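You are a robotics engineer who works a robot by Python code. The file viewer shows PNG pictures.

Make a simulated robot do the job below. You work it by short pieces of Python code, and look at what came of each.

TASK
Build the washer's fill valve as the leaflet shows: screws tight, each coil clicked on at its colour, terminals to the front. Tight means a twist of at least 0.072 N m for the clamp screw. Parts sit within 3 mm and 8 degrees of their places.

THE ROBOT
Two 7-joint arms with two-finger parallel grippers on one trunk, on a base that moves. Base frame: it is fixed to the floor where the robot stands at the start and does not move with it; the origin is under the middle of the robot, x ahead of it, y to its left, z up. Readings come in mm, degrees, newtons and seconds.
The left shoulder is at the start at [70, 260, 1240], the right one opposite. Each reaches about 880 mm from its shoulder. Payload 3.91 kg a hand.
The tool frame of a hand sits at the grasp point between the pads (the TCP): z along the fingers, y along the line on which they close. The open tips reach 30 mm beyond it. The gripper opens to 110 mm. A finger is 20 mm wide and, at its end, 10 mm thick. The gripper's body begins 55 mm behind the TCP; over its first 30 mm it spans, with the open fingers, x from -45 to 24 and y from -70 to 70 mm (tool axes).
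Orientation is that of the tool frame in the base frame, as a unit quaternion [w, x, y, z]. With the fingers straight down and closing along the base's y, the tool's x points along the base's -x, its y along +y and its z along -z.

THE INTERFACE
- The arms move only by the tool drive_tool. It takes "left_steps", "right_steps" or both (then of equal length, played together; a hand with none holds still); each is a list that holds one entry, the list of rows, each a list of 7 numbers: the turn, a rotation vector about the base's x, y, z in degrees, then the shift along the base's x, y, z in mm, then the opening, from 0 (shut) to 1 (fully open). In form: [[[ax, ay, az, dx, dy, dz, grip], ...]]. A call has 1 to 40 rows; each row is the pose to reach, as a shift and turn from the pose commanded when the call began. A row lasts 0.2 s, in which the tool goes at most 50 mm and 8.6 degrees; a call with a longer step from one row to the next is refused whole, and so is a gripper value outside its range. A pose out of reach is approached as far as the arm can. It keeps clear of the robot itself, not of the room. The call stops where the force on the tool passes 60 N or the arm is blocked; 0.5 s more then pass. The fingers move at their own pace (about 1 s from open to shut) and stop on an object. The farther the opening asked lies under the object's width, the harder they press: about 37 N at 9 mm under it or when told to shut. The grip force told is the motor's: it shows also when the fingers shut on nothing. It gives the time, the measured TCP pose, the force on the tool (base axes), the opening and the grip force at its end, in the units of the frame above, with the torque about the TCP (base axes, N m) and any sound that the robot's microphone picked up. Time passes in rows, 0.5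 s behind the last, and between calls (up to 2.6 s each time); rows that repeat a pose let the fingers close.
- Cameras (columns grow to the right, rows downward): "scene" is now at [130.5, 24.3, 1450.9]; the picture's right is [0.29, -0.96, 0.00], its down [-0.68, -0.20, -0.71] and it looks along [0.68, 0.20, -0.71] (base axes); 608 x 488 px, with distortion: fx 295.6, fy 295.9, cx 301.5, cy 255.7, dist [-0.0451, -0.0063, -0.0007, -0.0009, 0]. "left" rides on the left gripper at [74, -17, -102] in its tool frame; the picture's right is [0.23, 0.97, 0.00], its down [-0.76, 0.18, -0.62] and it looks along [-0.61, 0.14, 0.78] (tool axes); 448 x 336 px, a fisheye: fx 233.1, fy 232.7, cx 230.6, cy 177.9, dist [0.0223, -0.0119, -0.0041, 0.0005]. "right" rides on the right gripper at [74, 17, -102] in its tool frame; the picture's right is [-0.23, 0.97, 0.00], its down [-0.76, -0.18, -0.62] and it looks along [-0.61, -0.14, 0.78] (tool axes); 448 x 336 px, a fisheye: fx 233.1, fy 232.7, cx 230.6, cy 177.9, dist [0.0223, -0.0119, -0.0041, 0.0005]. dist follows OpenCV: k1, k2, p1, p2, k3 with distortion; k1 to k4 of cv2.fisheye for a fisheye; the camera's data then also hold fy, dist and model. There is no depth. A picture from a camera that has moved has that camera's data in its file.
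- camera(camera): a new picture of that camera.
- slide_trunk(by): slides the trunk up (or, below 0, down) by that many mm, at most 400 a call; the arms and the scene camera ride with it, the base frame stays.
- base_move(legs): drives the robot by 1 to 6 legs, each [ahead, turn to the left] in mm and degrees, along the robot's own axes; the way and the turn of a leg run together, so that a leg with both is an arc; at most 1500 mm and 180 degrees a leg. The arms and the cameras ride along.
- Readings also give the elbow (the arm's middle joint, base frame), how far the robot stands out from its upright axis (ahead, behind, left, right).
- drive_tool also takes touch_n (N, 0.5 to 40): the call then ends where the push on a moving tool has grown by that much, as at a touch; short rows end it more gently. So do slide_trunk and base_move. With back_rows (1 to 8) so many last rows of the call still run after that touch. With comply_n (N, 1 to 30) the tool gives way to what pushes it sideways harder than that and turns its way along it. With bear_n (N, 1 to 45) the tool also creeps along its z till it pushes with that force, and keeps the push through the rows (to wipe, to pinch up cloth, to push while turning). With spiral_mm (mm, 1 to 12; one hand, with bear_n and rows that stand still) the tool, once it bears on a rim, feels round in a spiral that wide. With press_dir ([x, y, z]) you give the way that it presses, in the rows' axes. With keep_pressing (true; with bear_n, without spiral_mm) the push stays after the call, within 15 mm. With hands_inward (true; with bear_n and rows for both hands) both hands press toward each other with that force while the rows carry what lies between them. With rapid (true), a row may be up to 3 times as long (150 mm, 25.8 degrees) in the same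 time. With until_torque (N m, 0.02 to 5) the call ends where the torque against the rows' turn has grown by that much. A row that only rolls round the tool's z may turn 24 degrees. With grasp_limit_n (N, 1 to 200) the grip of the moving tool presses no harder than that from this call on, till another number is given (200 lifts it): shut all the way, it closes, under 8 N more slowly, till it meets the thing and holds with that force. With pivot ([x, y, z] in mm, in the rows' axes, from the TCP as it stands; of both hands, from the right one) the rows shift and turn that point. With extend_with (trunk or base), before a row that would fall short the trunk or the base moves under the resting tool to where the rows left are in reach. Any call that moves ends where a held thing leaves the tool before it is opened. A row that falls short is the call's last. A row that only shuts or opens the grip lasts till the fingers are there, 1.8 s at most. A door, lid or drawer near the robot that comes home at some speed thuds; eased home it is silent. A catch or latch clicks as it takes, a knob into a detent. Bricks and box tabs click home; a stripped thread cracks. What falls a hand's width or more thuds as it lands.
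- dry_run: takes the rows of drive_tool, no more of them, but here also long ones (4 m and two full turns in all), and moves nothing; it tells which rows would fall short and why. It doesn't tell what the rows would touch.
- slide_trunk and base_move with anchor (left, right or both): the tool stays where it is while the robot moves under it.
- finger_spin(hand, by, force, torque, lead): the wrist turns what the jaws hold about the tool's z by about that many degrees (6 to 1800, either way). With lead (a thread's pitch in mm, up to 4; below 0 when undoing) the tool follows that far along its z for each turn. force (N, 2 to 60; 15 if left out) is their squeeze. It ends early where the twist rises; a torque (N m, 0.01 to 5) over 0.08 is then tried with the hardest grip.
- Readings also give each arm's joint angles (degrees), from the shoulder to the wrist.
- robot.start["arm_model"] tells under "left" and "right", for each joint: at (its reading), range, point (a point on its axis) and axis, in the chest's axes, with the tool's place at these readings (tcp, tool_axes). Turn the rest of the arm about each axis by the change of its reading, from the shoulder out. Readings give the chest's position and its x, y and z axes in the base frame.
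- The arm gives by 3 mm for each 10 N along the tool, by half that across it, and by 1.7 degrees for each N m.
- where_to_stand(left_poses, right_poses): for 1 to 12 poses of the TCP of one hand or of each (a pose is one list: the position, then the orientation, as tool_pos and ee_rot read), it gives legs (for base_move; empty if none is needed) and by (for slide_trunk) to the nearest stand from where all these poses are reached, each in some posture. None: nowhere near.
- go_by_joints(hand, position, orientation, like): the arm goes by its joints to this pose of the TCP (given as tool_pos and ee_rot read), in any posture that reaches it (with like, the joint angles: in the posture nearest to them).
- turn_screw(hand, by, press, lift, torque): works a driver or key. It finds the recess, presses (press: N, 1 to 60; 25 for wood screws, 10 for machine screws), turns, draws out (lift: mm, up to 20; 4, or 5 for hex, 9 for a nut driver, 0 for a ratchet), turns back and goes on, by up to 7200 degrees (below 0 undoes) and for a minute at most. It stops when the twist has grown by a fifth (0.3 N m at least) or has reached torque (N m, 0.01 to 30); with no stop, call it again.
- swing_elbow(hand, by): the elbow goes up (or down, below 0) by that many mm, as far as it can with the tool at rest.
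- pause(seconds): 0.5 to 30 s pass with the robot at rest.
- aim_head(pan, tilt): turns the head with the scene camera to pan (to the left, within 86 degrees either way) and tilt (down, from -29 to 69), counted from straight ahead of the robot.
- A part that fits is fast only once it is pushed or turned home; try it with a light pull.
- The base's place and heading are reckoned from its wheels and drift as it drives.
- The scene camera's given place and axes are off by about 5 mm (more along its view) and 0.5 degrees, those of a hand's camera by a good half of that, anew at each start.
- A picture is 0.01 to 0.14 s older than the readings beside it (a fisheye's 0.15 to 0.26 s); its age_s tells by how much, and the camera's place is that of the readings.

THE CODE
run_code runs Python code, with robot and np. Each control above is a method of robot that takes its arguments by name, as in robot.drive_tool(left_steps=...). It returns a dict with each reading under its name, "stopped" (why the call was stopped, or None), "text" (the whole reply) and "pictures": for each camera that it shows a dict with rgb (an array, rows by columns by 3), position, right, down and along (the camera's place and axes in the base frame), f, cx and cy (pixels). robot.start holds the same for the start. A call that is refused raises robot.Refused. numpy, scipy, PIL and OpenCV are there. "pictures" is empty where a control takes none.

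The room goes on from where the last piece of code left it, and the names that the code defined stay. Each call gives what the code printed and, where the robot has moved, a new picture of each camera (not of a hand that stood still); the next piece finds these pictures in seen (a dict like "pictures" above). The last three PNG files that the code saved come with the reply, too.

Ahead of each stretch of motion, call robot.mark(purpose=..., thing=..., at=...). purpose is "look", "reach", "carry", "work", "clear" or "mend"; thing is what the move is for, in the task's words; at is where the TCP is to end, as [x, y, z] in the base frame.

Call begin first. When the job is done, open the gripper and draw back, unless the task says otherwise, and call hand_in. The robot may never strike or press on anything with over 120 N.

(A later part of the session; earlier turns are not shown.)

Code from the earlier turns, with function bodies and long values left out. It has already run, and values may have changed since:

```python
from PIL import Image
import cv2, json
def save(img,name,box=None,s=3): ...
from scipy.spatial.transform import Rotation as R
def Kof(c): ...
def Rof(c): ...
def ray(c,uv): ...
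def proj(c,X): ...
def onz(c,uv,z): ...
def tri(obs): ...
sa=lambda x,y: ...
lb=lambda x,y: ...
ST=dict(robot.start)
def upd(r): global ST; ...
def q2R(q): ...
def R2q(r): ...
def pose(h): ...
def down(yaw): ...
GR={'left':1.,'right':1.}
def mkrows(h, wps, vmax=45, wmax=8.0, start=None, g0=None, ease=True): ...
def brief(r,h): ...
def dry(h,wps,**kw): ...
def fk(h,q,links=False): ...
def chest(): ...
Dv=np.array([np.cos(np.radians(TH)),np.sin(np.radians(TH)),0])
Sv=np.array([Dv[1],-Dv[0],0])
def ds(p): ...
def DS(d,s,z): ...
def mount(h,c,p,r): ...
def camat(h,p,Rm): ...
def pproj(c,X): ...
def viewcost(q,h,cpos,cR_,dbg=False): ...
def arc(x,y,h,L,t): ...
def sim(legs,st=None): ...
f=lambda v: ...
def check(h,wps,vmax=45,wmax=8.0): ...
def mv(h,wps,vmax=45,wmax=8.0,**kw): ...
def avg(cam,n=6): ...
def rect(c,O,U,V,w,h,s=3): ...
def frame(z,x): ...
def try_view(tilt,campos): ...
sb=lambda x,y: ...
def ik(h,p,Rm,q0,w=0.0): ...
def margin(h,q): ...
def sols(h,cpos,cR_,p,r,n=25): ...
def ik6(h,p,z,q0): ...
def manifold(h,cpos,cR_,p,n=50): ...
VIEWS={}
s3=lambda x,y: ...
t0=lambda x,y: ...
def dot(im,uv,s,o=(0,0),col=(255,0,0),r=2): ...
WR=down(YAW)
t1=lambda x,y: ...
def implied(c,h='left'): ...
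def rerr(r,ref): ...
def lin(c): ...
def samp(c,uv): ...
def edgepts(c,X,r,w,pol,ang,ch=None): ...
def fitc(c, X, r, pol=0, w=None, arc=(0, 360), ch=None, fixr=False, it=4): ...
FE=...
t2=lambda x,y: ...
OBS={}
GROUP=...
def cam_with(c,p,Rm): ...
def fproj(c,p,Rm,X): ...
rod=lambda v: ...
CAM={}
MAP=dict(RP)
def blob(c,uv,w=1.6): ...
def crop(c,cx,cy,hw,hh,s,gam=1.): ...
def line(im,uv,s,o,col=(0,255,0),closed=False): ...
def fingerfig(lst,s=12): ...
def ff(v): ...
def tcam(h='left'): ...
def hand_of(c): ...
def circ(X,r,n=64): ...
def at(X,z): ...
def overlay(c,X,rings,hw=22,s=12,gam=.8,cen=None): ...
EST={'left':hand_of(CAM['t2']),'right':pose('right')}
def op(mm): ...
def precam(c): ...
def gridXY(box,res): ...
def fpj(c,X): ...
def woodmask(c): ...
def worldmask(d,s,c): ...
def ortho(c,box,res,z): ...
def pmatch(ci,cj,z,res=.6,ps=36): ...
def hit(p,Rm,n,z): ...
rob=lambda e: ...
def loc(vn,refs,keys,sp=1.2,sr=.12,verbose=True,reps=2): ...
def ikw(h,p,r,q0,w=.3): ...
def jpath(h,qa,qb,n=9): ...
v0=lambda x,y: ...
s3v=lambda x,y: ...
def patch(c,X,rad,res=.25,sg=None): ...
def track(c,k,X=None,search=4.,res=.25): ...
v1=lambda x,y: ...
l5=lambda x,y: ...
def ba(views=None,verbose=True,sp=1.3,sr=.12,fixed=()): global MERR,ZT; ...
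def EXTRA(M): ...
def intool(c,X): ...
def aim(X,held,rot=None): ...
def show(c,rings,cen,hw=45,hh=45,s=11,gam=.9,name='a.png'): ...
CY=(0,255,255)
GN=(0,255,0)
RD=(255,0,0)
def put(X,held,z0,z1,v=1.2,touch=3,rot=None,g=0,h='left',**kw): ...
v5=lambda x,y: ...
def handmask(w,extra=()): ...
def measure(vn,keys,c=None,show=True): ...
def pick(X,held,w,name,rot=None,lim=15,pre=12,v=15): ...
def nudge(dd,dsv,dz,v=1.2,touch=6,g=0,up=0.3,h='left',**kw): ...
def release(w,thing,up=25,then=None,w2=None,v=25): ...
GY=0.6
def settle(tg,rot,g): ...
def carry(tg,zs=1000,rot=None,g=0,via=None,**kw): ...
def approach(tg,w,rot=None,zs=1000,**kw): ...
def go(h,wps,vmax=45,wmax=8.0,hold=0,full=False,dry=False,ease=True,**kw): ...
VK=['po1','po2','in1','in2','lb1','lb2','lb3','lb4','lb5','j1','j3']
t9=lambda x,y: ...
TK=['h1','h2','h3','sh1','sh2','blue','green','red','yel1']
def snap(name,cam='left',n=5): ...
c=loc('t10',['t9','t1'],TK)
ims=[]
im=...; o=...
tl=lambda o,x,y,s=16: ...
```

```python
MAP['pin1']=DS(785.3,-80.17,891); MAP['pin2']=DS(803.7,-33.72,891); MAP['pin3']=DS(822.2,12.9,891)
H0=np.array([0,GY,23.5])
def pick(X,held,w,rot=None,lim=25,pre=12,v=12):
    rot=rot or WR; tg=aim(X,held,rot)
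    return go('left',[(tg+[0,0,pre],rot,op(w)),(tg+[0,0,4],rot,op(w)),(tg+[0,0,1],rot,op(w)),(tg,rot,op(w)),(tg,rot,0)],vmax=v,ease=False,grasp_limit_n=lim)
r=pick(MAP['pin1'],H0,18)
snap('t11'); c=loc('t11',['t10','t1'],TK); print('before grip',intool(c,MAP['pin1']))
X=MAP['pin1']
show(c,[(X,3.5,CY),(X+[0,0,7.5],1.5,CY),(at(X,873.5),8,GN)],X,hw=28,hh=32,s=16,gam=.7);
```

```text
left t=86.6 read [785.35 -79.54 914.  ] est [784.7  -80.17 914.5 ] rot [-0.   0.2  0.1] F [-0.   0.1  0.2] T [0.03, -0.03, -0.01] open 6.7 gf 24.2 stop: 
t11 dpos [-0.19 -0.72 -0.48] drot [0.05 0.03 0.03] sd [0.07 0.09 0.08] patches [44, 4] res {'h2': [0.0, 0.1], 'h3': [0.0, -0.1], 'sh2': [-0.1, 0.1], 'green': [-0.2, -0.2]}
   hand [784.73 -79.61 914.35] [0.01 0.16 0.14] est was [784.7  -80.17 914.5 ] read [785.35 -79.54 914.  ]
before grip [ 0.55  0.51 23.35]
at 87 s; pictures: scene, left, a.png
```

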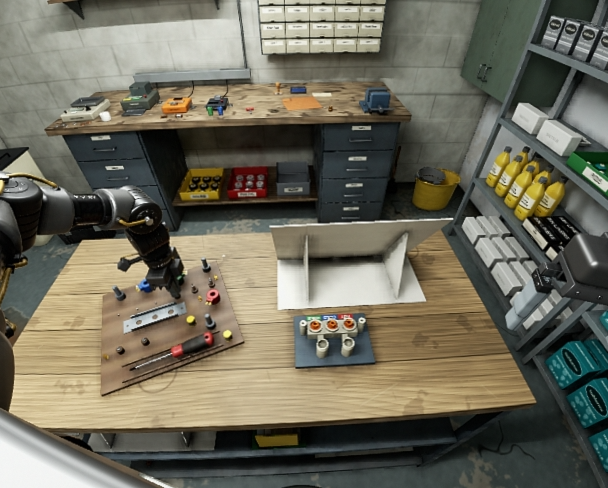

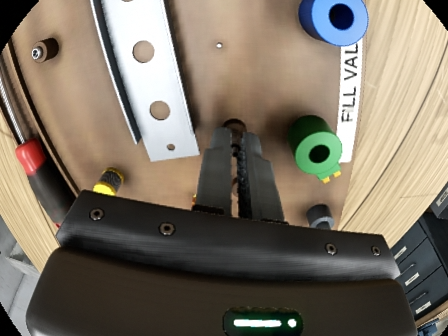

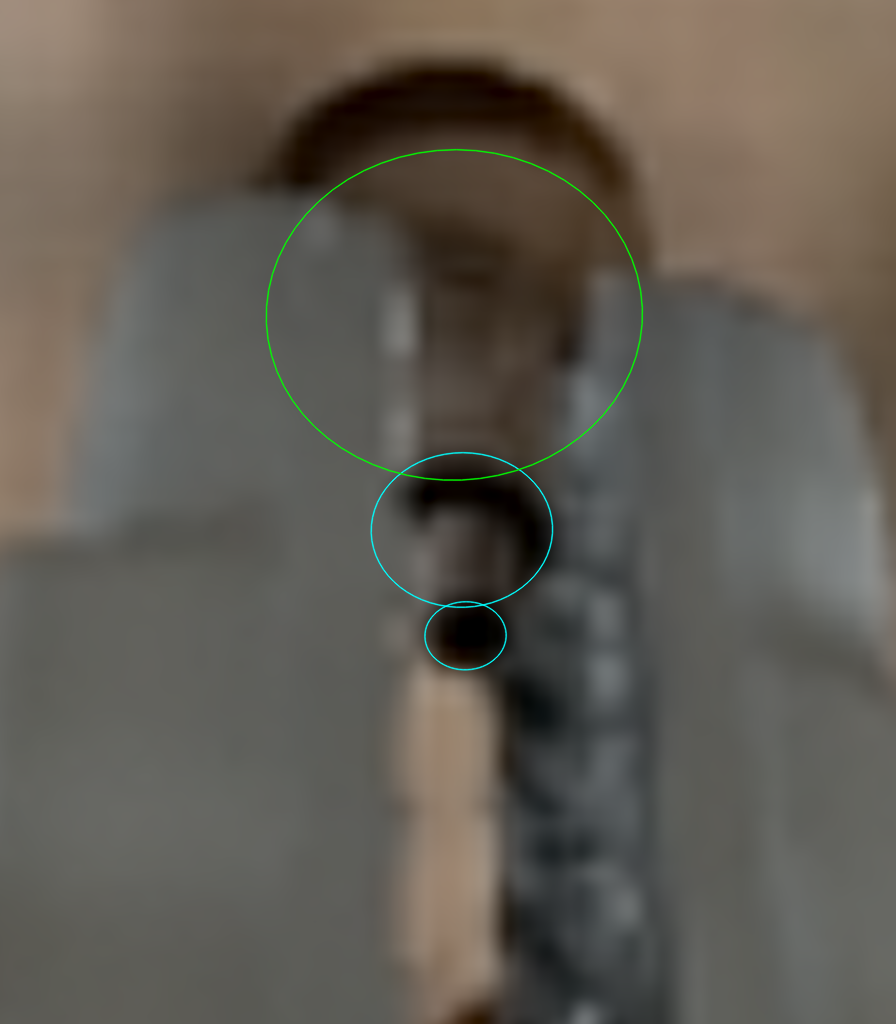

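```python
HELD=np.array([0.55,0.55,47.85])   # the pin's lower end
for k in('d1','d2','d3'): GROUP[k]='dia'
for v in('v10','v13'): OBS.pop((v,'d3'),None)
MAP['d1']=MAP['ch1']+DS(.14,.04,8.5); MAP['d2']=onz(CAM['v13'],OBS['v13','d2'],MAP['d1'][2]); MAP['d3']=MAP['ch3']+DS(.4,.1,8.5)
print(ds(MAP['d2']-MAP['ch2']))
robot.mark(purpose='carry',thing='pin (plunger)',at=list(aim(MAP['d1']-[0,0,11],HELD)))
p=EST['left'][0]; r=go('left',[(p+[0,0,3],None,0),(p+[0,0,14],None,0)],vmax=8,ease=False)
r=carry(aim(MAP['d1']+[0,0,15],HELD),zs=1005)
snap('v14'); c=loc('v14',['v0','v1','v5'],VK)
def hold_off(X): p,r_=EST['left']; Xh=p+r_.apply(HELD); print('offset',ds(Xh-X)); return Xh
Xh=hold_off(MAP['d1'])
show(c,[(MAP['d1'],7.5,GN),(Xh,3.5,CY),(Xh+[0,0,24.5],3.5,CY)],MAP['d1']+[0,0,15],hw=28,hh=32,s=16,gam=.8);
```

```text
[-0.   1.1  8.5]
left t=87.6 read [785.56 -79.77 927.6 ] est [784.73 -79.61 928.35] rot [-0.   0.2  0.1] F [ 0.3 -0.5  0.6] T [0.04, -0.02, 0.0] open 6.6 gf 24.5 stop: 
left t=91.2 read [648.14 304.5  974.3 ] est [648.53 304.01 975.14] rot [0.2 0.  0. ] F [ 0.1 -0.6 -0.3] T [0.04, 0.03, -0.01] open 6.8 gf 25.1 stop: 
v14 dpos [-0.9  -1.3   0.56] drot [-0.01 -0.01  0.01] sd [0.15 0.14 0.04] patches [45, 42, 45] res {'po1': [0.1, 0.1], 'in1': [-0.2, -0.0], 'in2': [0.0, 0.1], 'lb1': [-0.1, 0.0], 'lb2': [0.2, -0.1], 'j1': [-0.1, 0.1]}
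   hand [648.1  304.13 976.38] [ 0.05 -0.01  0.15] est was [648.53 304.01 975.14] read [648.14 304.5  974.3 ]
offset [-0.43  0.08 16.25]
at 91 s; pictures: scene, left, a.png
```

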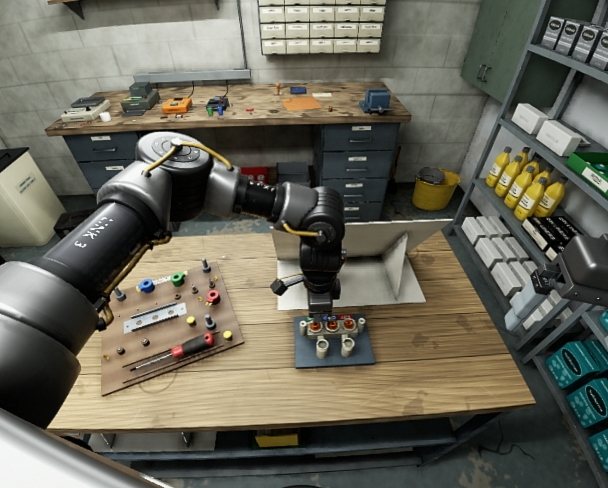

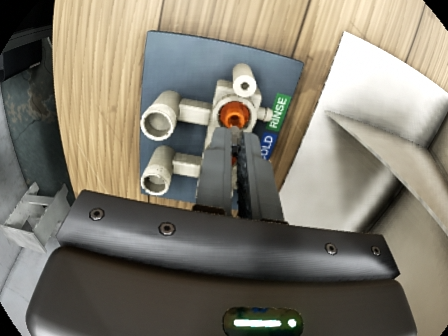

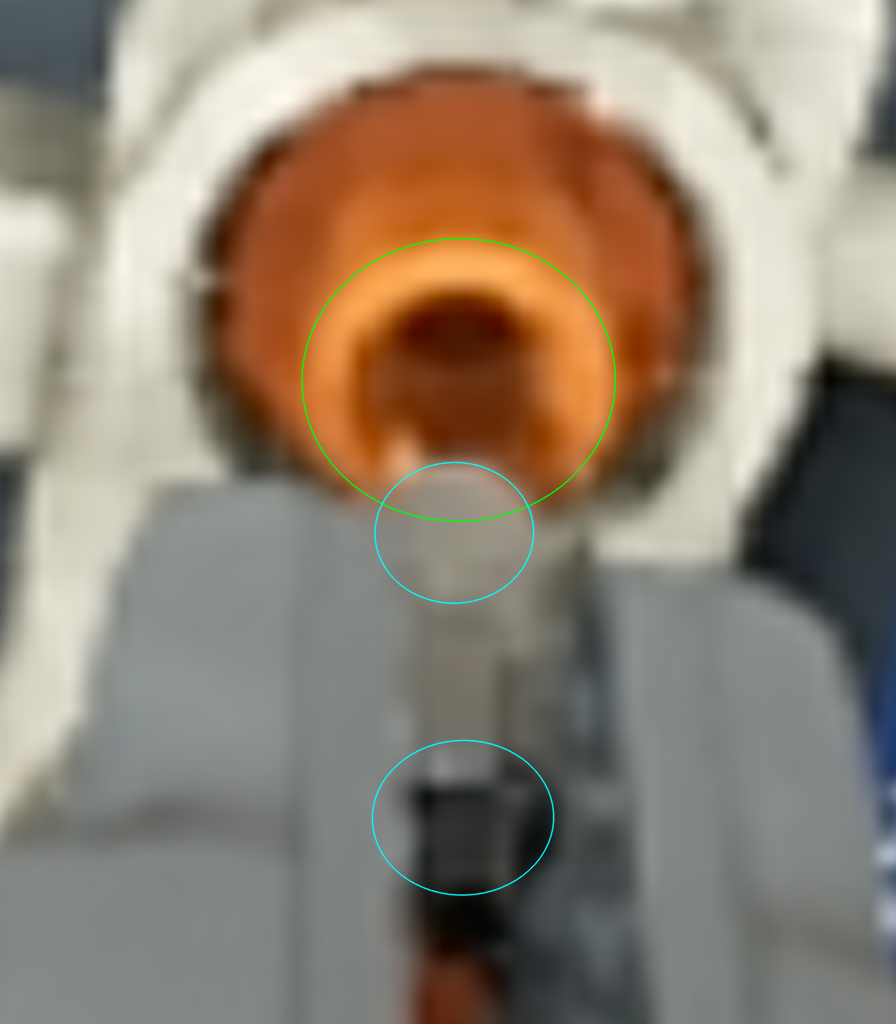

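```python
r=put(MAP['d1'],HELD,8,-14,v=3,touch=4)
snap('v15'); c=loc('v15',['v1','v14'],VK)
Xh=hold_off(MAP['d1'])
show(c,[(MAP['d1'],7.5,GN),(Xh+[0,0,24.5],3.5,CY)],MAP['d1']+[0,0,5],hw=28,hh=32,s=16,gam=.8);
```

```text
left t=93.2 read [648.35 303.5  959.1 ] est [648.35 303.5  959.1 ] rot [ 0.2  0.  -0.1] F [-0.3  0.4 -0.3] T [0.03, -0.02, 0.0] open 6.8 gf 25.0 stop: stopped in row 8 (left hand): the force on the tool changed by as much as w
v15 dpos [-0.28  0.21 -0.45] drot [-0.14  0.03  0.05] sd [0.15 0.14 0.04] patches [41, 41] res {'po1': [-0.1, 0.0], 'in1': [-0.0, -0.0], 'lb1': [0.1, -0.1], 'j1': [-0.2, 0.2]}
   hand [648.85 304.75 959.07] [ 0.12 -0.03  0.11] est was [648.35 303.5  959.1 ] read [648.35 303.5  959.1 ]
offset [ 0.3   0.64 -1.06]
at 93 s; pictures: scene, left, a.png
```

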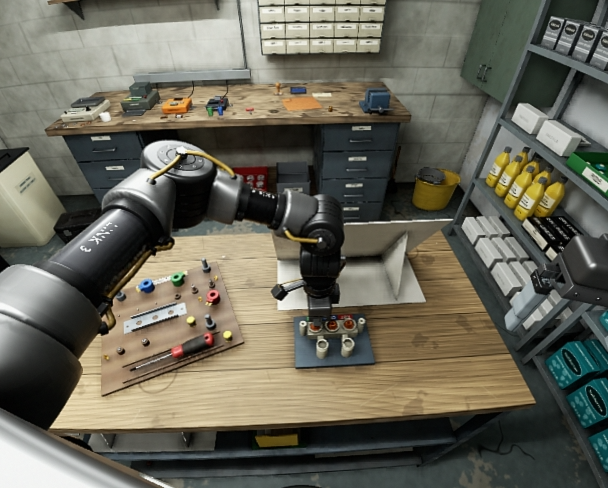

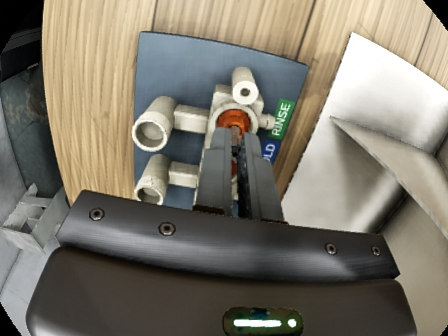

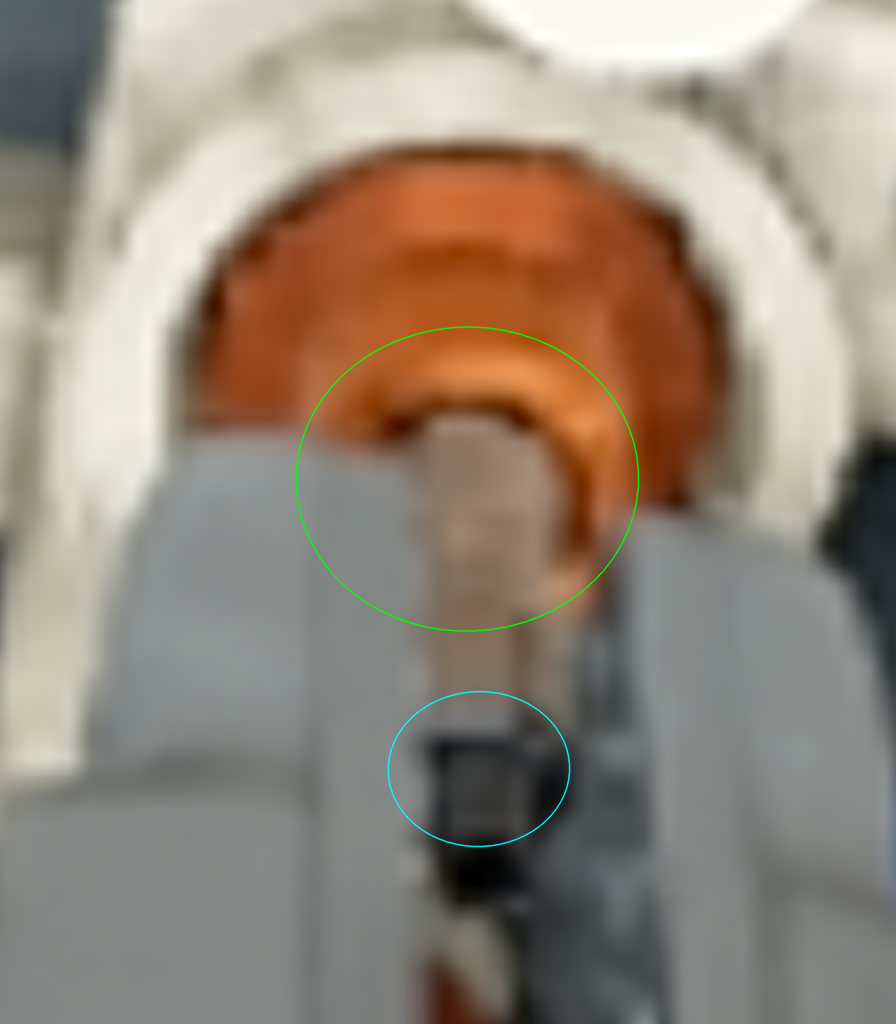

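```python
ims=[]
for vn in('v14','v15'):
    c=CAM[vn]; p,r_=hand_of(c); Xh=p+r_.apply(HELD); X=MAP['d1']
    ims.append(show(c,[(X,7.5,GN),(X-[0,0,11.5],7.5,GN),(X-[0,0,1.2],4.0,RD),(Xh,3.5,CY)],X,hw=20,hh=22,s=19,gam=1,name=None))
    for rr,dz,arc_ in[(7.5,0,(200,380)),(7.5,-11.5,(215,325)),(4.2,-1.2,(230,400))]:
        Y,r2,e,n=fitc(c,X+[0,0,dz],rr,0,arc=arc_,fixr=True,w=1.); print(vn,rr,dz,ds(Y-X),round(e,2),n)
Image.fromarray(np.hstack(ims)).save('a.png')
```

```text
v14 7.5 0 [0.13 0.24 0.  ] 0.09 60
v14 7.5 -11.5 [  0.1    0.12 -11.5 ] 0.12 33
v14 4.2 -1.2 [-0.14 -0.26 -1.2 ] 0.05 52
v15 7.5 0 [0.41 1.02 0.  ] 0.15 55
v15 7.5 -11.5 [  0.09   0.69 -11.5 ] 0.12 45
v15 4.2 -1.2 [ 0.36  0.28 -1.2 ] 0.22 59
at 93 s; pictures: a.png
```

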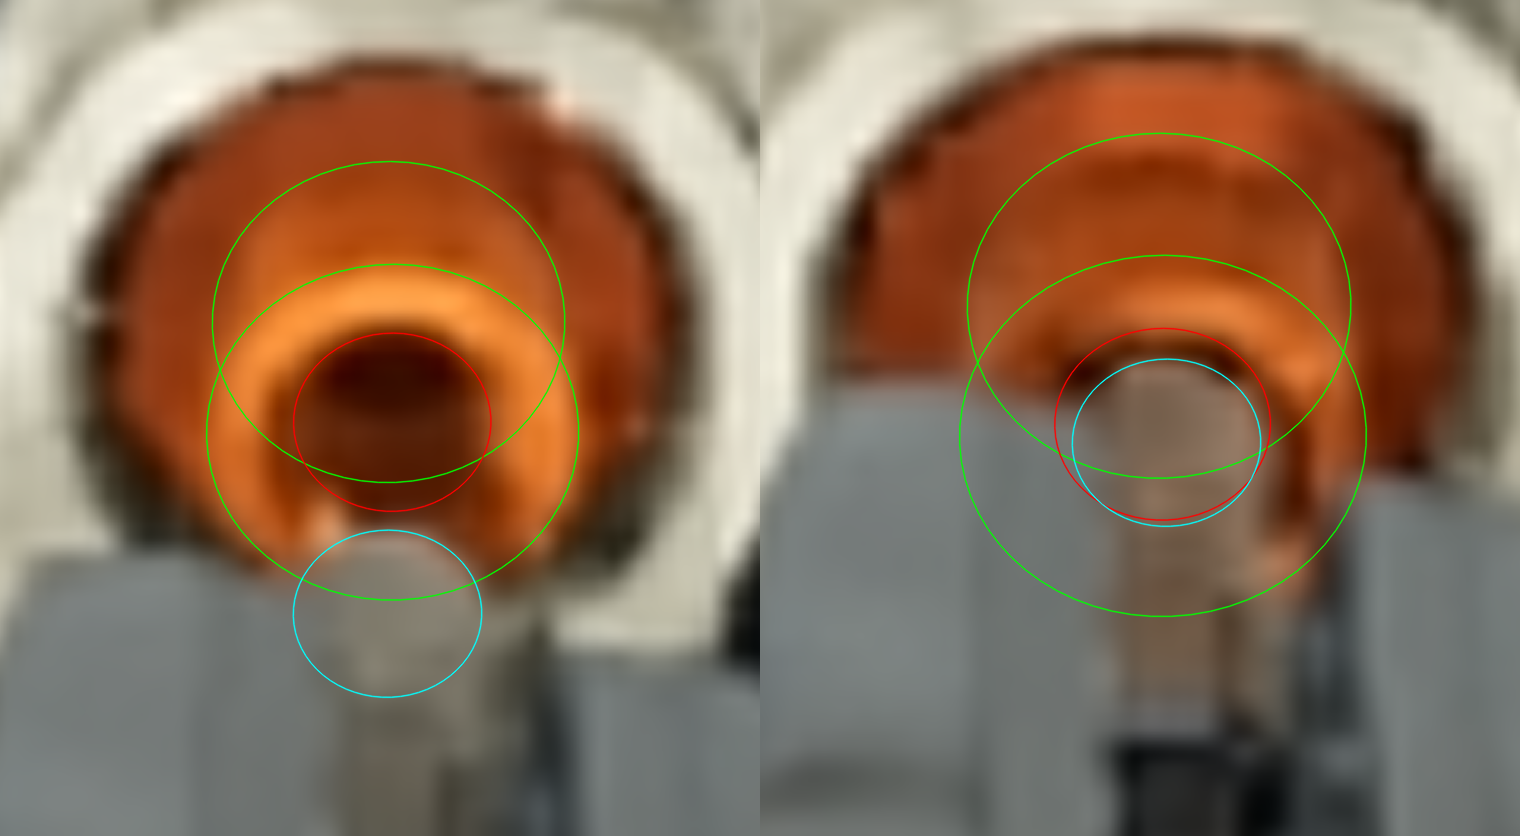

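```python
def sink(dd,dsv,n=14,F=3,rad=0.,g=0,h='left',**kw):
    a=dd*Dv+dsv*Sv; rows=[]
    for i in range(n):
        w=rad*(np.cos(i*np.pi/3)*Dv+np.sin(i*np.pi/3)*Sv)*(0<i<n-3)
        rows.append([0.,0.,0.]+[float(x) for x in a+w]+[g])
    r=upd(robot.drive_tool(**{h+'_steps':[rows]},bear_n=F,**kw)); EST[h]=pose(h)
    print('sink t=%.1f'%r['time'],ds(EST[h][0]),'F',ds(np.array(r[h+'_force'])).round(1),'open',r[h+'_opening'],r['stopped'])
    ex=[l for l in r['text'].split('\n') if not l.startswith(('time','left_','right_','trunk travel','robot x','stands out','chest','head pan','left joints allow','right joints allow'))]
    if ex: print('   ',' | '.join(ex))
    return r
r=sink(-.25,-.7)
snap('v16'); c=loc('v16',['v1','v14'],VK)
Xh=hold_off(MAP['d1'])
show(c,[(MAP['d1'],7.5,GN),(Xh+[0,0,24.5],3.5,CY)],MAP['d1']+[0,0,5],hw=28,hh=32,s=16,gam=.8);
```

```text
sink t=96.2 [647.49 303.24 948.6 ] F [0.5 1.5 2.4] open 6.8 None
v16 dpos [-0.26  0.34  0.03] drot [ 0.    0.06 -0.02] sd [0.16 0.13 0.05] patches [34, 36] res {'po1': [-0.0, -0.0], 'in1': [-0.1, 0.0], 'lb1': [0.0, -0.0], 'j1': [-0.2, 0.3]}
   hand [647.9  303.85 949.44] [-0.07  0.05  0.13] est was [647.49 303.24 948.6 ] read [647.49 303.24 948.6 ]
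offset [ -0.58  -0.09 -10.7 ]
at 96 s; pictures: scene, left, a.png
```

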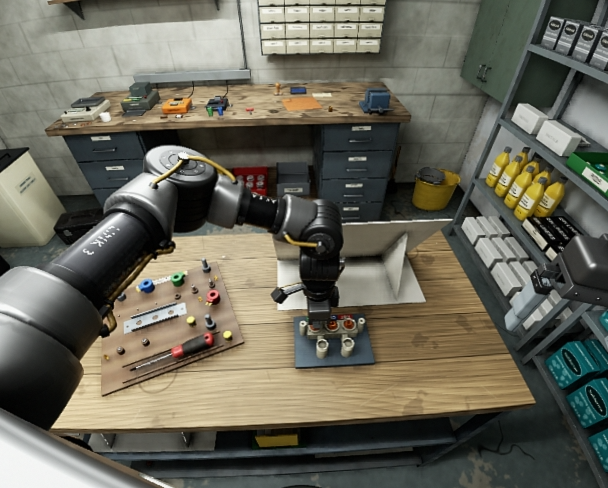

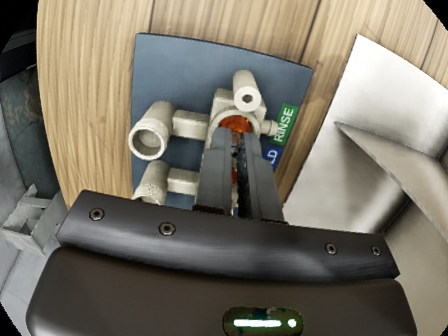

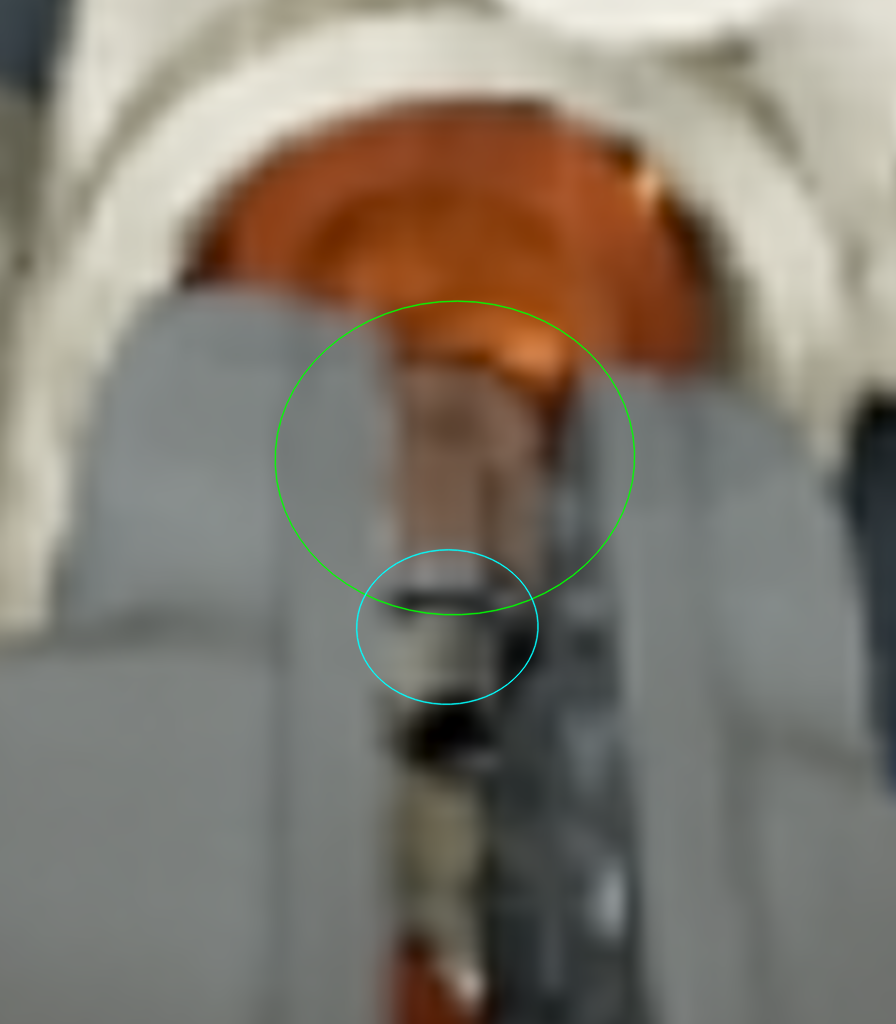

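```python
r=release(18,'pin (plunger)',up=28,then=[(DS(649,320,1000),WR,op(45))],v=25)
snap('v17'); c=loc('v17',['v10','v5'],VK)
measure('v17',['d2','d3'],c)
X,e=tri([(CAM[v],OBS[v,kk]) for v,kk in OBS if kk=='d2']); print('d2',ds(X-MAP['ch2']),e)
X=MAP['ch1']; show(c,[(X+[0,0,8.5],7.5,GN),(X+[0,0,8.5+13.3],3.5,CY),(X+[0,0,8.5+20.8],1.5,CY)],MAP['ch2'],hw=50,hh=75,s=8);
```

```text
left t=97.9 read [649.75 320.36 996.7 ] est [ 649.  320. 1000.] rot [-0.  -0.3 -0.5] F [-1.   0.1 -0.6] T [0.03, 0.02, 0.0] open 44.3 gf 0.0 stop: 
v17 dpos [-0.07 -2.46 -4.13] drot [-0.18 -0.   -0.09] sd [0.18 0.13 0.05] patches [31, 41] res {'po1': [0.0, 0.1], 'po2': [0.1, -0.1], 'in1': [-0.2, -0.1], 'lb1': [-0.0, 0.0], 'lb2': [0.2, 0.1], 'lb3': [0.0, 0.1], 'lb5': [-0.1, 0.0], 'j1': [0.2, -0.4]}
   hand [649.59 317.92 995.61] [-0.12 -0.37 -0.38] est was [ 649.  320. 1000.] read [649.75 320.36 996.7 ]
   d2 [-0.1, 0.8] 7.52 0.41 60 
   d3 [0.4, -0.5] 7.99 0.35 60 
d2 [-0.25  0.4  11.3 ] [array([0.1, 0. ]), array([-0.1, -0. ])]
at 98 s; pictures: scene, left, a.png
```

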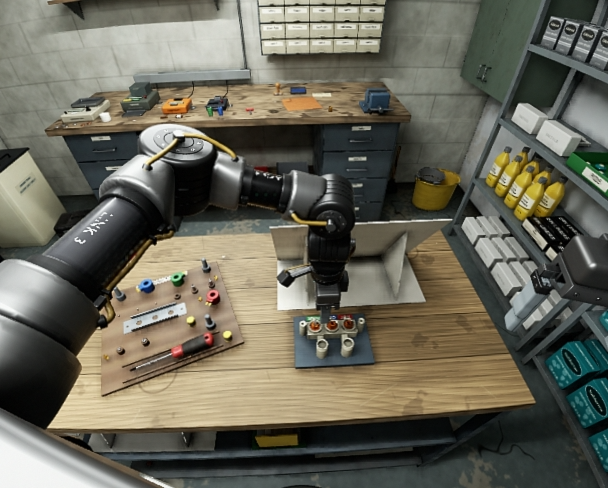

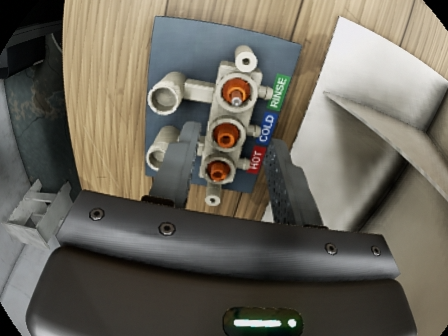

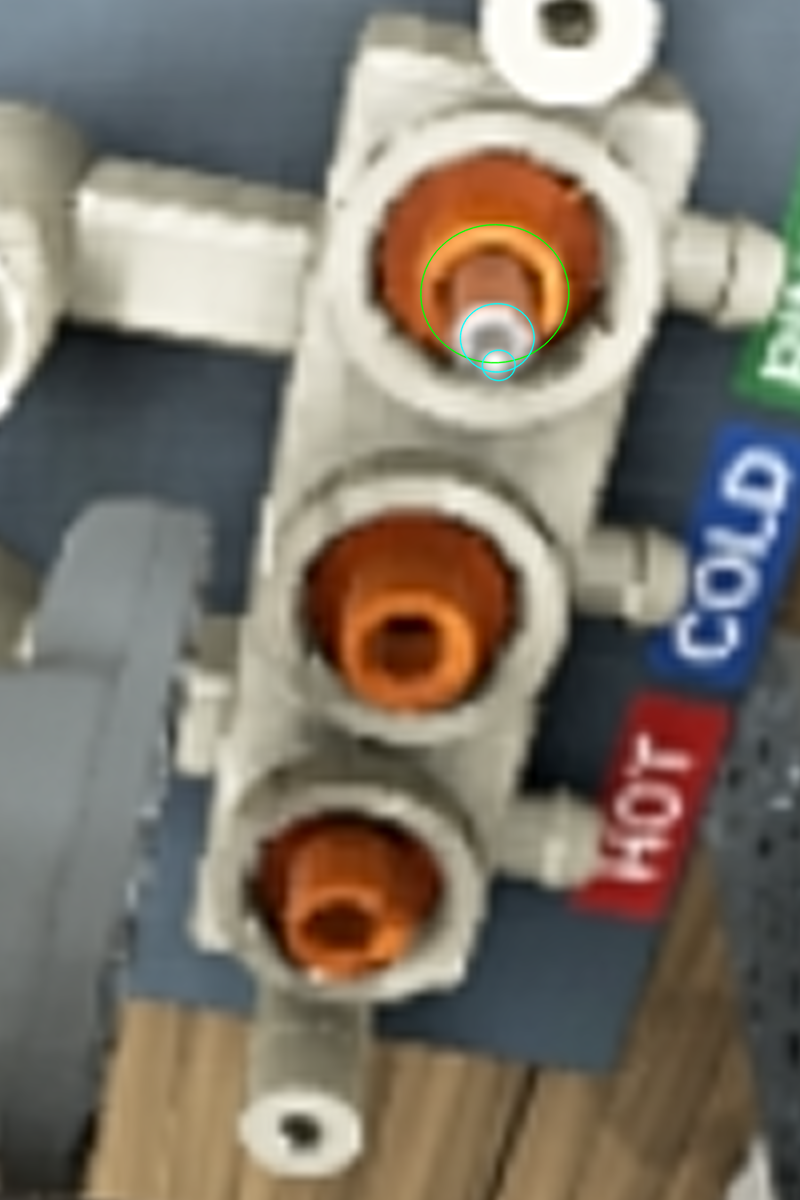

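```python
def fetch_pin(k,vn):
    X=MAP[k]; H0=np.array([0,GY,23.5]); robot.mark(purpose='reach',thing='pin (plunger)',at=list(aim(X,H0)))
    approach(aim(X+[0,0,24],H0),20)
    snap(vn); c=loc(vn,['t9','t10'],TK)
    Y,rr,e,n=fitc(c,X,3.6,-1,w=1.3,arc=(170,370),fixr=True); print(k,'fit',ds(Y-X),e,n)
    return show(c,[(X,3.5,CY),(X+[0,0,7.5],1.5,CY),(at(X,873.5),8,GN)],X,hw=40,hh=36,s=13,gam=.8)
fetch_pin('pin2','t12');
```

```text
left t=101.1 read [802.72 -31.97 941.2 ] est [803.1  -33.72 938.5 ] rot [0.4 0.3 0.1] F [ 0.2  0.5 -0.8] T [0.03, 0.03, 0.0] open 19.7 gf 0.0 stop: 
t12 dpos [-0.57 -0.56 -0.25] drot [-0.05 -0.01  0.01] sd [0.08 0.09 0.06] patches [61, 51] res {'h3': [0.1, 0.1], 'sh2': [-0.1, -0.0], 'green': [-0.3, -0.1], 'yel1': [0.5, -0.2]}
   hand [803.13 -32.48 941.99] [0.35 0.3  0.21] est was [803.1  -33.72 938.5 ] read [802.72 -31.97 941.2 ]
pin2 fit [-0.3   0.31  0.  ] 0.19783258988496874 40
at 101 s; pictures: scene, left, a.png
```

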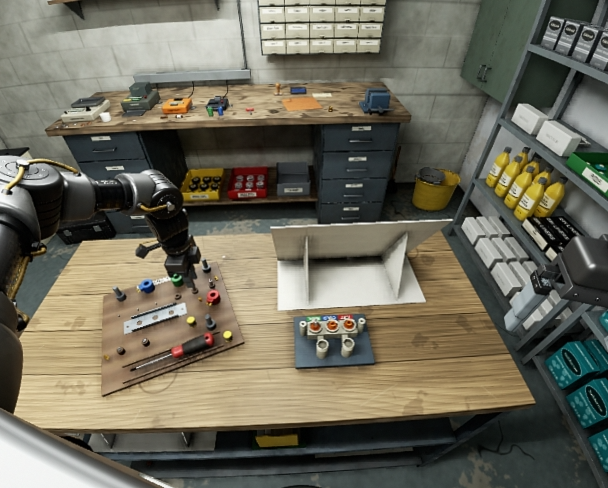

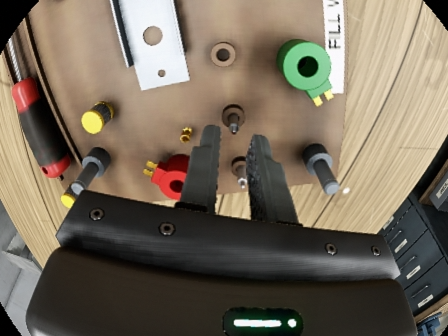

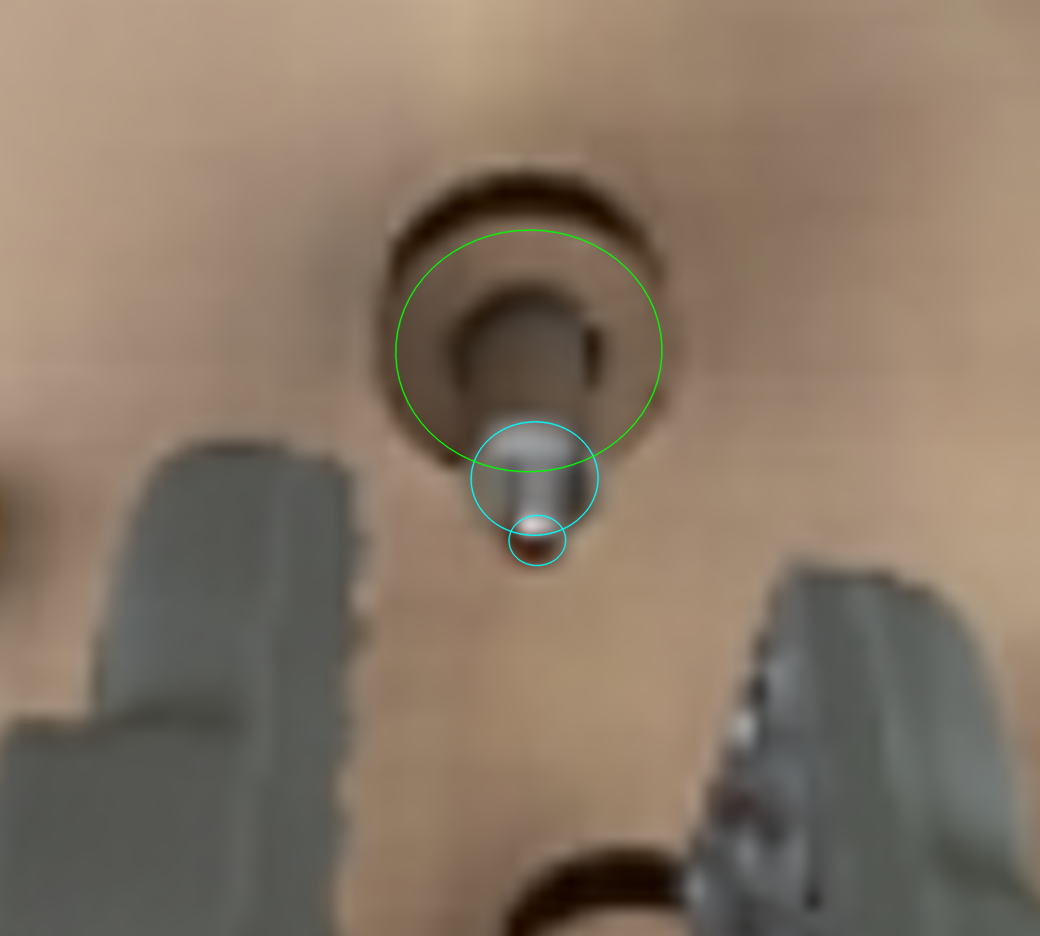

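```python
def take_pin(k,vn):
    global HELD
    X=MAP[k]; pick(X,np.array([0,GY,23.5]),18)
    snap(vn); c=loc(vn,['t9','t10'],TK); b=intool(c,X); print('before grip',b)
    HELD=np.array([b[0],.55,b[2]+24.5])
    show(c,[(X,3.5,CY),(X+[0,0,7.5],1.5,CY),(at(X,873.5),8,GN)],X,hw=22,hh=28,s=14,gam=.7,name='b.png')
    assert 5.5<ST['left_opening']<7.5
def lift_carry(tg,zs=1005,rot=None,**kw):
    p=EST['left'][0]; rot=rot or WR; r0=EST['left'][1]; u=(tg-p)*[1,1,0]; u/=np.linalg.norm(u)
    wps=[(p+[0,0,3],r0,None),(p+[0,0,13],r0,None),(at(p,min(zs,p[2]+50)),r0,None),(at(p,zs)+u*40,R.from_rotvec((rot*r0.inv()).as_rotvec()*.1)*r0,None),(at(tg,zs)-u*25,rot,0),(at(tg,(max(zs-25,tg[2]+16)+tg[2]+16)/2)-u*4,rot,0)]+settle(tg,rot,0)
    return go('left',wps,dry=True,ease=False,**kw)
take_pin('pin2','t13')
MAP['d2']=MAP['ch2']+DS(-.1,.8,9.5)
robot.mark(purpose='carry',thing='pin (plunger)',at=list(aim(MAP['d2']-[0,0,11],HELD)))
r=lift_carry(aim(MAP['d2']+[0,0,15],HELD))
snap('v18'); c=loc('v18',['v10','v11'],VK)
Xh=hold_off(MAP['d2'])
Y,r2,e,n=fitc(c,MAP['d2'],7.5,0,arc=(170,400),fixr=True,w=1.2); print('boss',ds(Y-MAP['ch2']),round(e,2),n); OBS['v18','d2']=proj(c,Y)
X,e=tri([(CAM[v],OBS[v,kk]) for v,kk in OBS if kk=='d2']); print('d2',ds(X-MAP['ch2']),e)
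show(c,[(MAP['d2'],7.5,GN),(Xh,3.5,CY),(Xh+[0,0,24.5],3.5,CY),(MAP['ch2'],13.2,GN)],MAP['d2']+[0,0,10],hw=28,hh=32,s=16,gam=.9);
```

```text
left t=103.2 read [803.82 -33.23 912.3 ] est [803.1  -33.72 914.5 ] rot [-0.  -0.3 -0.5] F [-0.6 -0.2 -0.5] T [-0.01, -0.02, 0.01] open 6.3 gf 26.1 stop: 
t13 dpos [-0.38 -1.82 -0.35] drot [0.   0.02 0.05] sd [0.07 0.08 0.07] patches [35, 32] res {'h3': [0.1, 0.1], 'sh2': [-0.1, -0.0], 'green': [-0.2, -0.1], 'yel1': [0.7, -0.3]}
   hand [803.27 -33.63 913.61] [-0.17 -0.2  -0.32] est was [803.1  -33.72 914.5 ] read [803.82 -33.23 912.3 ]
before grip [ 0.16  0.51 22.61]
left t=107.2 read [648.85 346.25 973.8 ] est [648.42 346.39 975.4 ] rot [ 0.2  0.  -0.2] F [-0.8  0.8 -0.6] T [-0.01, -0.02, -0.02] open 6.5 gf 26.8 stop: 
v18 dpos [-0.05  1.1   0.88] drot [-0.04  0.12  0.02] sd [0.17 0.16 0.12] patches [33, 28] res {'po1': [0.2, -0.1], 'in1': [-0.1, -0.2], 'in2': [0.1, 0.1], 'lb1': [-0.0, -0.0], 'lb2': [-0.0, 0.2], 'lb3': [-0.1, 0.1], 'lb5': [-0.1, 0.0], 'j3': [-0.0, 0.2]}
   hand [647.48 347.28 976.42] [-0.03  0.   -0.01] est was [648.42 346.39 975.4 ] read [648.85 346.25 973.8 ]
offset [-0.94  0.91 16.02]
boss [-0.    0.91  9.5 ] 0.18 57
d2 [-0.23  0.38 11.12] [array([ 0.1, -0.1]), array([-0. , -0.1]), array([-0.1,  0.2])]
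at 107 s; pictures: scene, left, b.png, a.png
```

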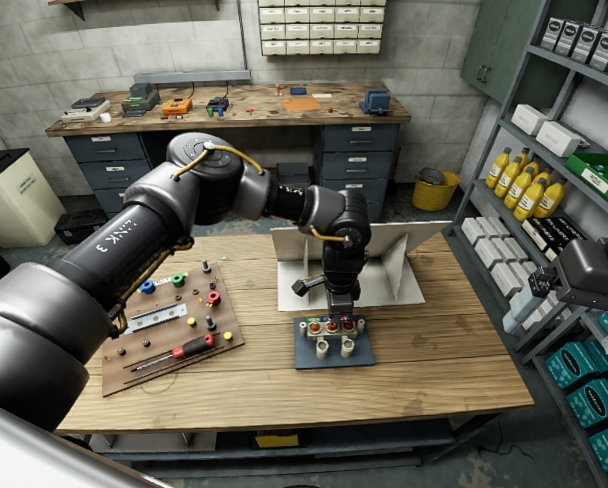

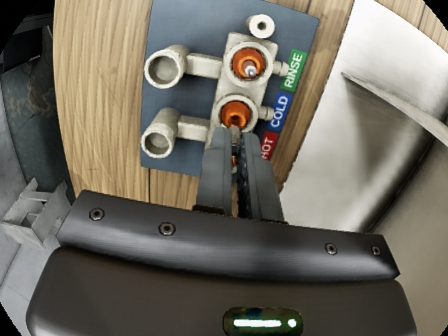

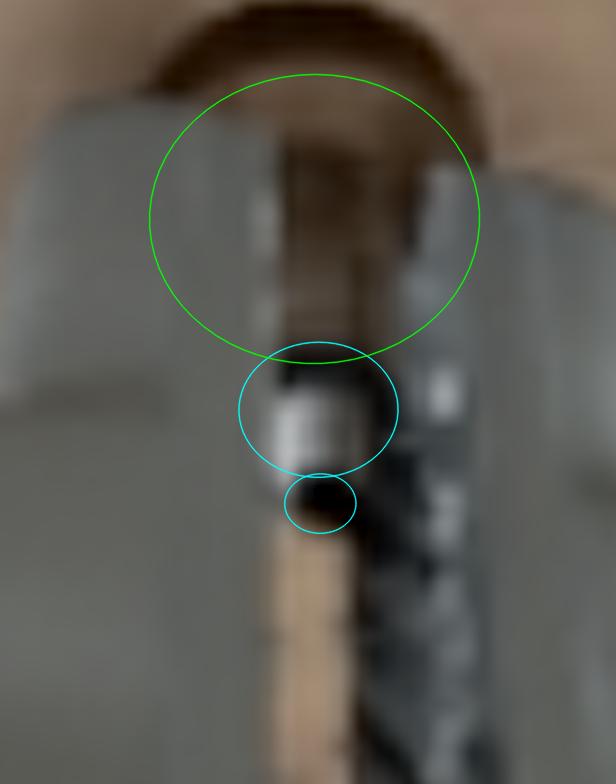

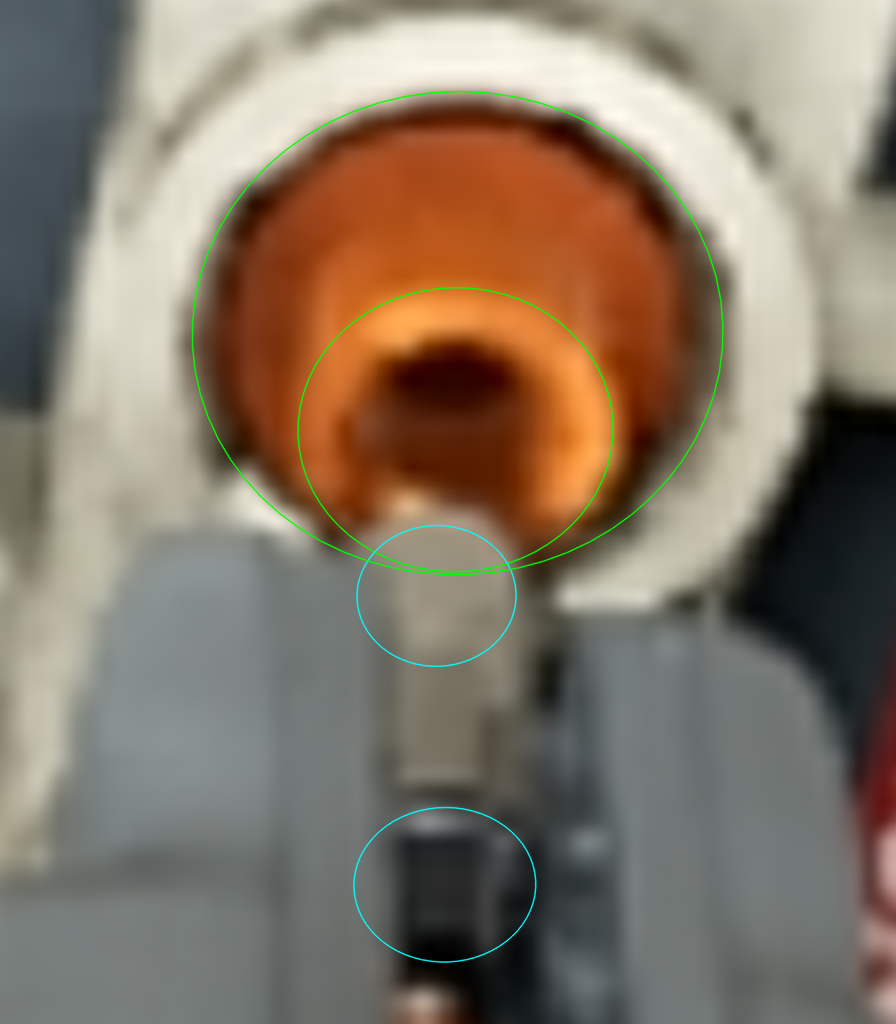

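```python
def tcirc(X,rr): a=np.linspace(0,2*np.pi,64); return proj(tcam(),np.array(X)+rr*np.c_[np.cos(a),np.sin(a),0*a])
def inhand(lst,cy=140,hw=11,hh=24,s=16,gam=.7,cx=236):
    ims=[]
    for vn,rings in lst:
        im,o=crop(VIEWS[vn],cx,cy,hw,hh,s,gam)
        for X,rr in rings: line(im,tcirc(X,rr),s,o,CY)
        ims.append(im)
    Image.fromarray(np.hstack(ims)).save('a.png')
pr=lambda H:[(H,3.5),(H-[0,0,24.5],3.5),(H-[0,0,32],1.5)]
H1=np.array([.55,.55,47.85])
inhand([('t11',pr(H1)),('v14',pr(H1)),('t13',pr(HELD)),('v18',pr(HELD))])
```

```text
at 107 s; pictures: a.png
```

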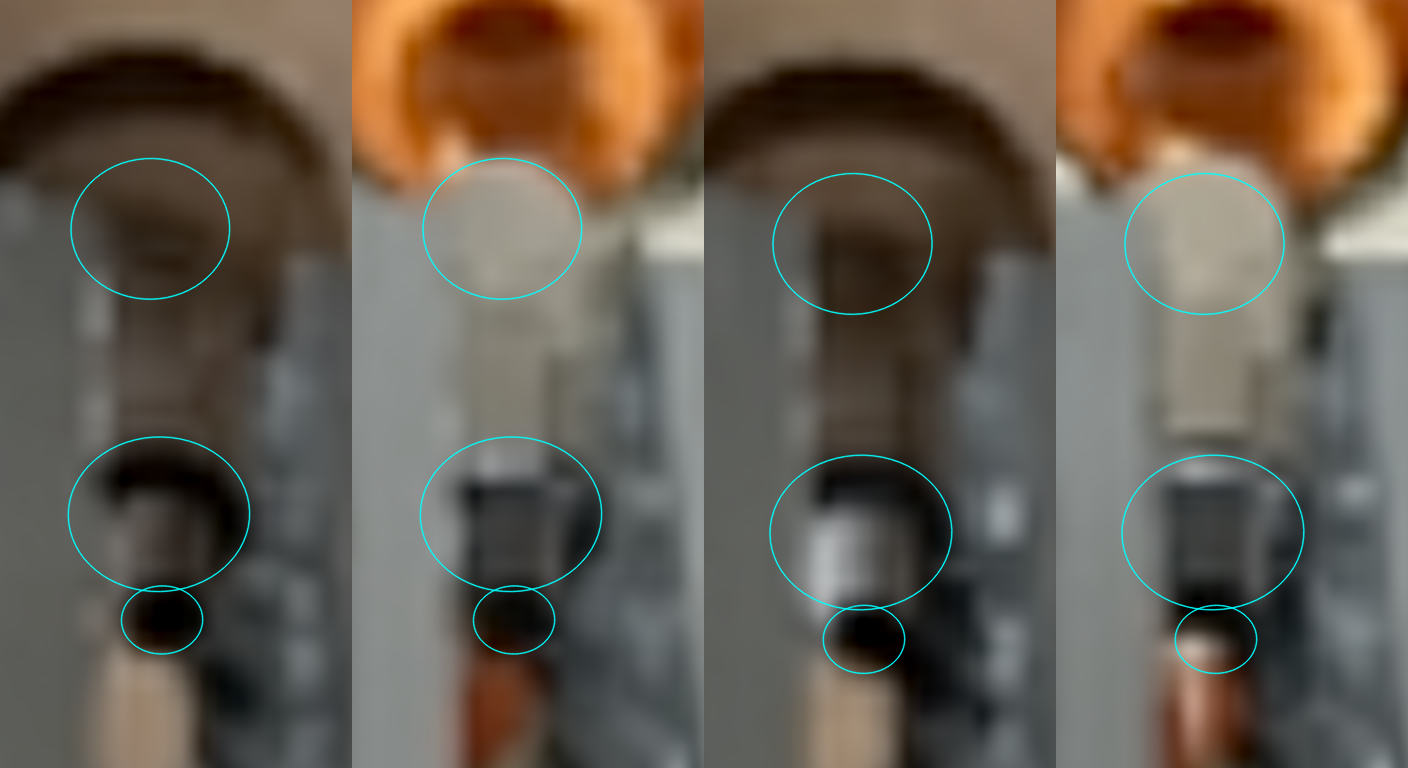

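```python
HELD=HELD+[.45,0,.85]; MAP['d2']=MAP['ch2']+DS(-.2,.45,10.8)
r=put(MAP['d2'],HELD,8,-15.5,v=2.5,touch=3)
snap('v19'); c=loc('v19',['v10','v11'],VK)
Xh=hold_off(MAP['d2']); print('end above seat',Xh[2]-MAP['ch2'][2])
show(c,[(MAP['d2'],7.5,GN),(Xh+[0,0,24.5],3.5,CY),(Xh,3.5,CY)],MAP['d2']+[0,0,5],hw=28,hh=32,s=16,gam=.8);
```

```text
left t=110.5 read [649.46 345.09 950.5 ] est [649.46 345.09 950.5 ] rot [ 0.2  0.  -0.2] F [0.2 0.3 0.6] T [0.01, -0.01, -0.02] open 6.5 gf 27.1 stop: stopped in row 14 (left hand): the force on the tool changed by as much as 
v19 dpos [-1.8  -0.59 -0.35] drot [-0.01  0.08  0.06] sd [0.14 0.13 0.1 ] patches [28, 28] res {'po1': [0.2, -0.1], 'in1': [-0.2, -0.2], 'in2': [0.2, 0.1], 'lb1': [-0.1, 0.0], 'lb2': [-0.1, 0.2], 'lb3': [-0.1, 0.1], 'lb5': [-0.0, -0.0], 'j3': [-0.2, 0.3]}
   hand [648.96 345.99 950.04] [ 0.   -0.02 -0.02] est was [649.46 345.09 950.5 ] read [649.46 345.09 950.5 ]
offset [  0.62  -0.5  -12.51]
end above seat -1.7094049380419847
at 110 s; pictures: scene, left, a.png
```

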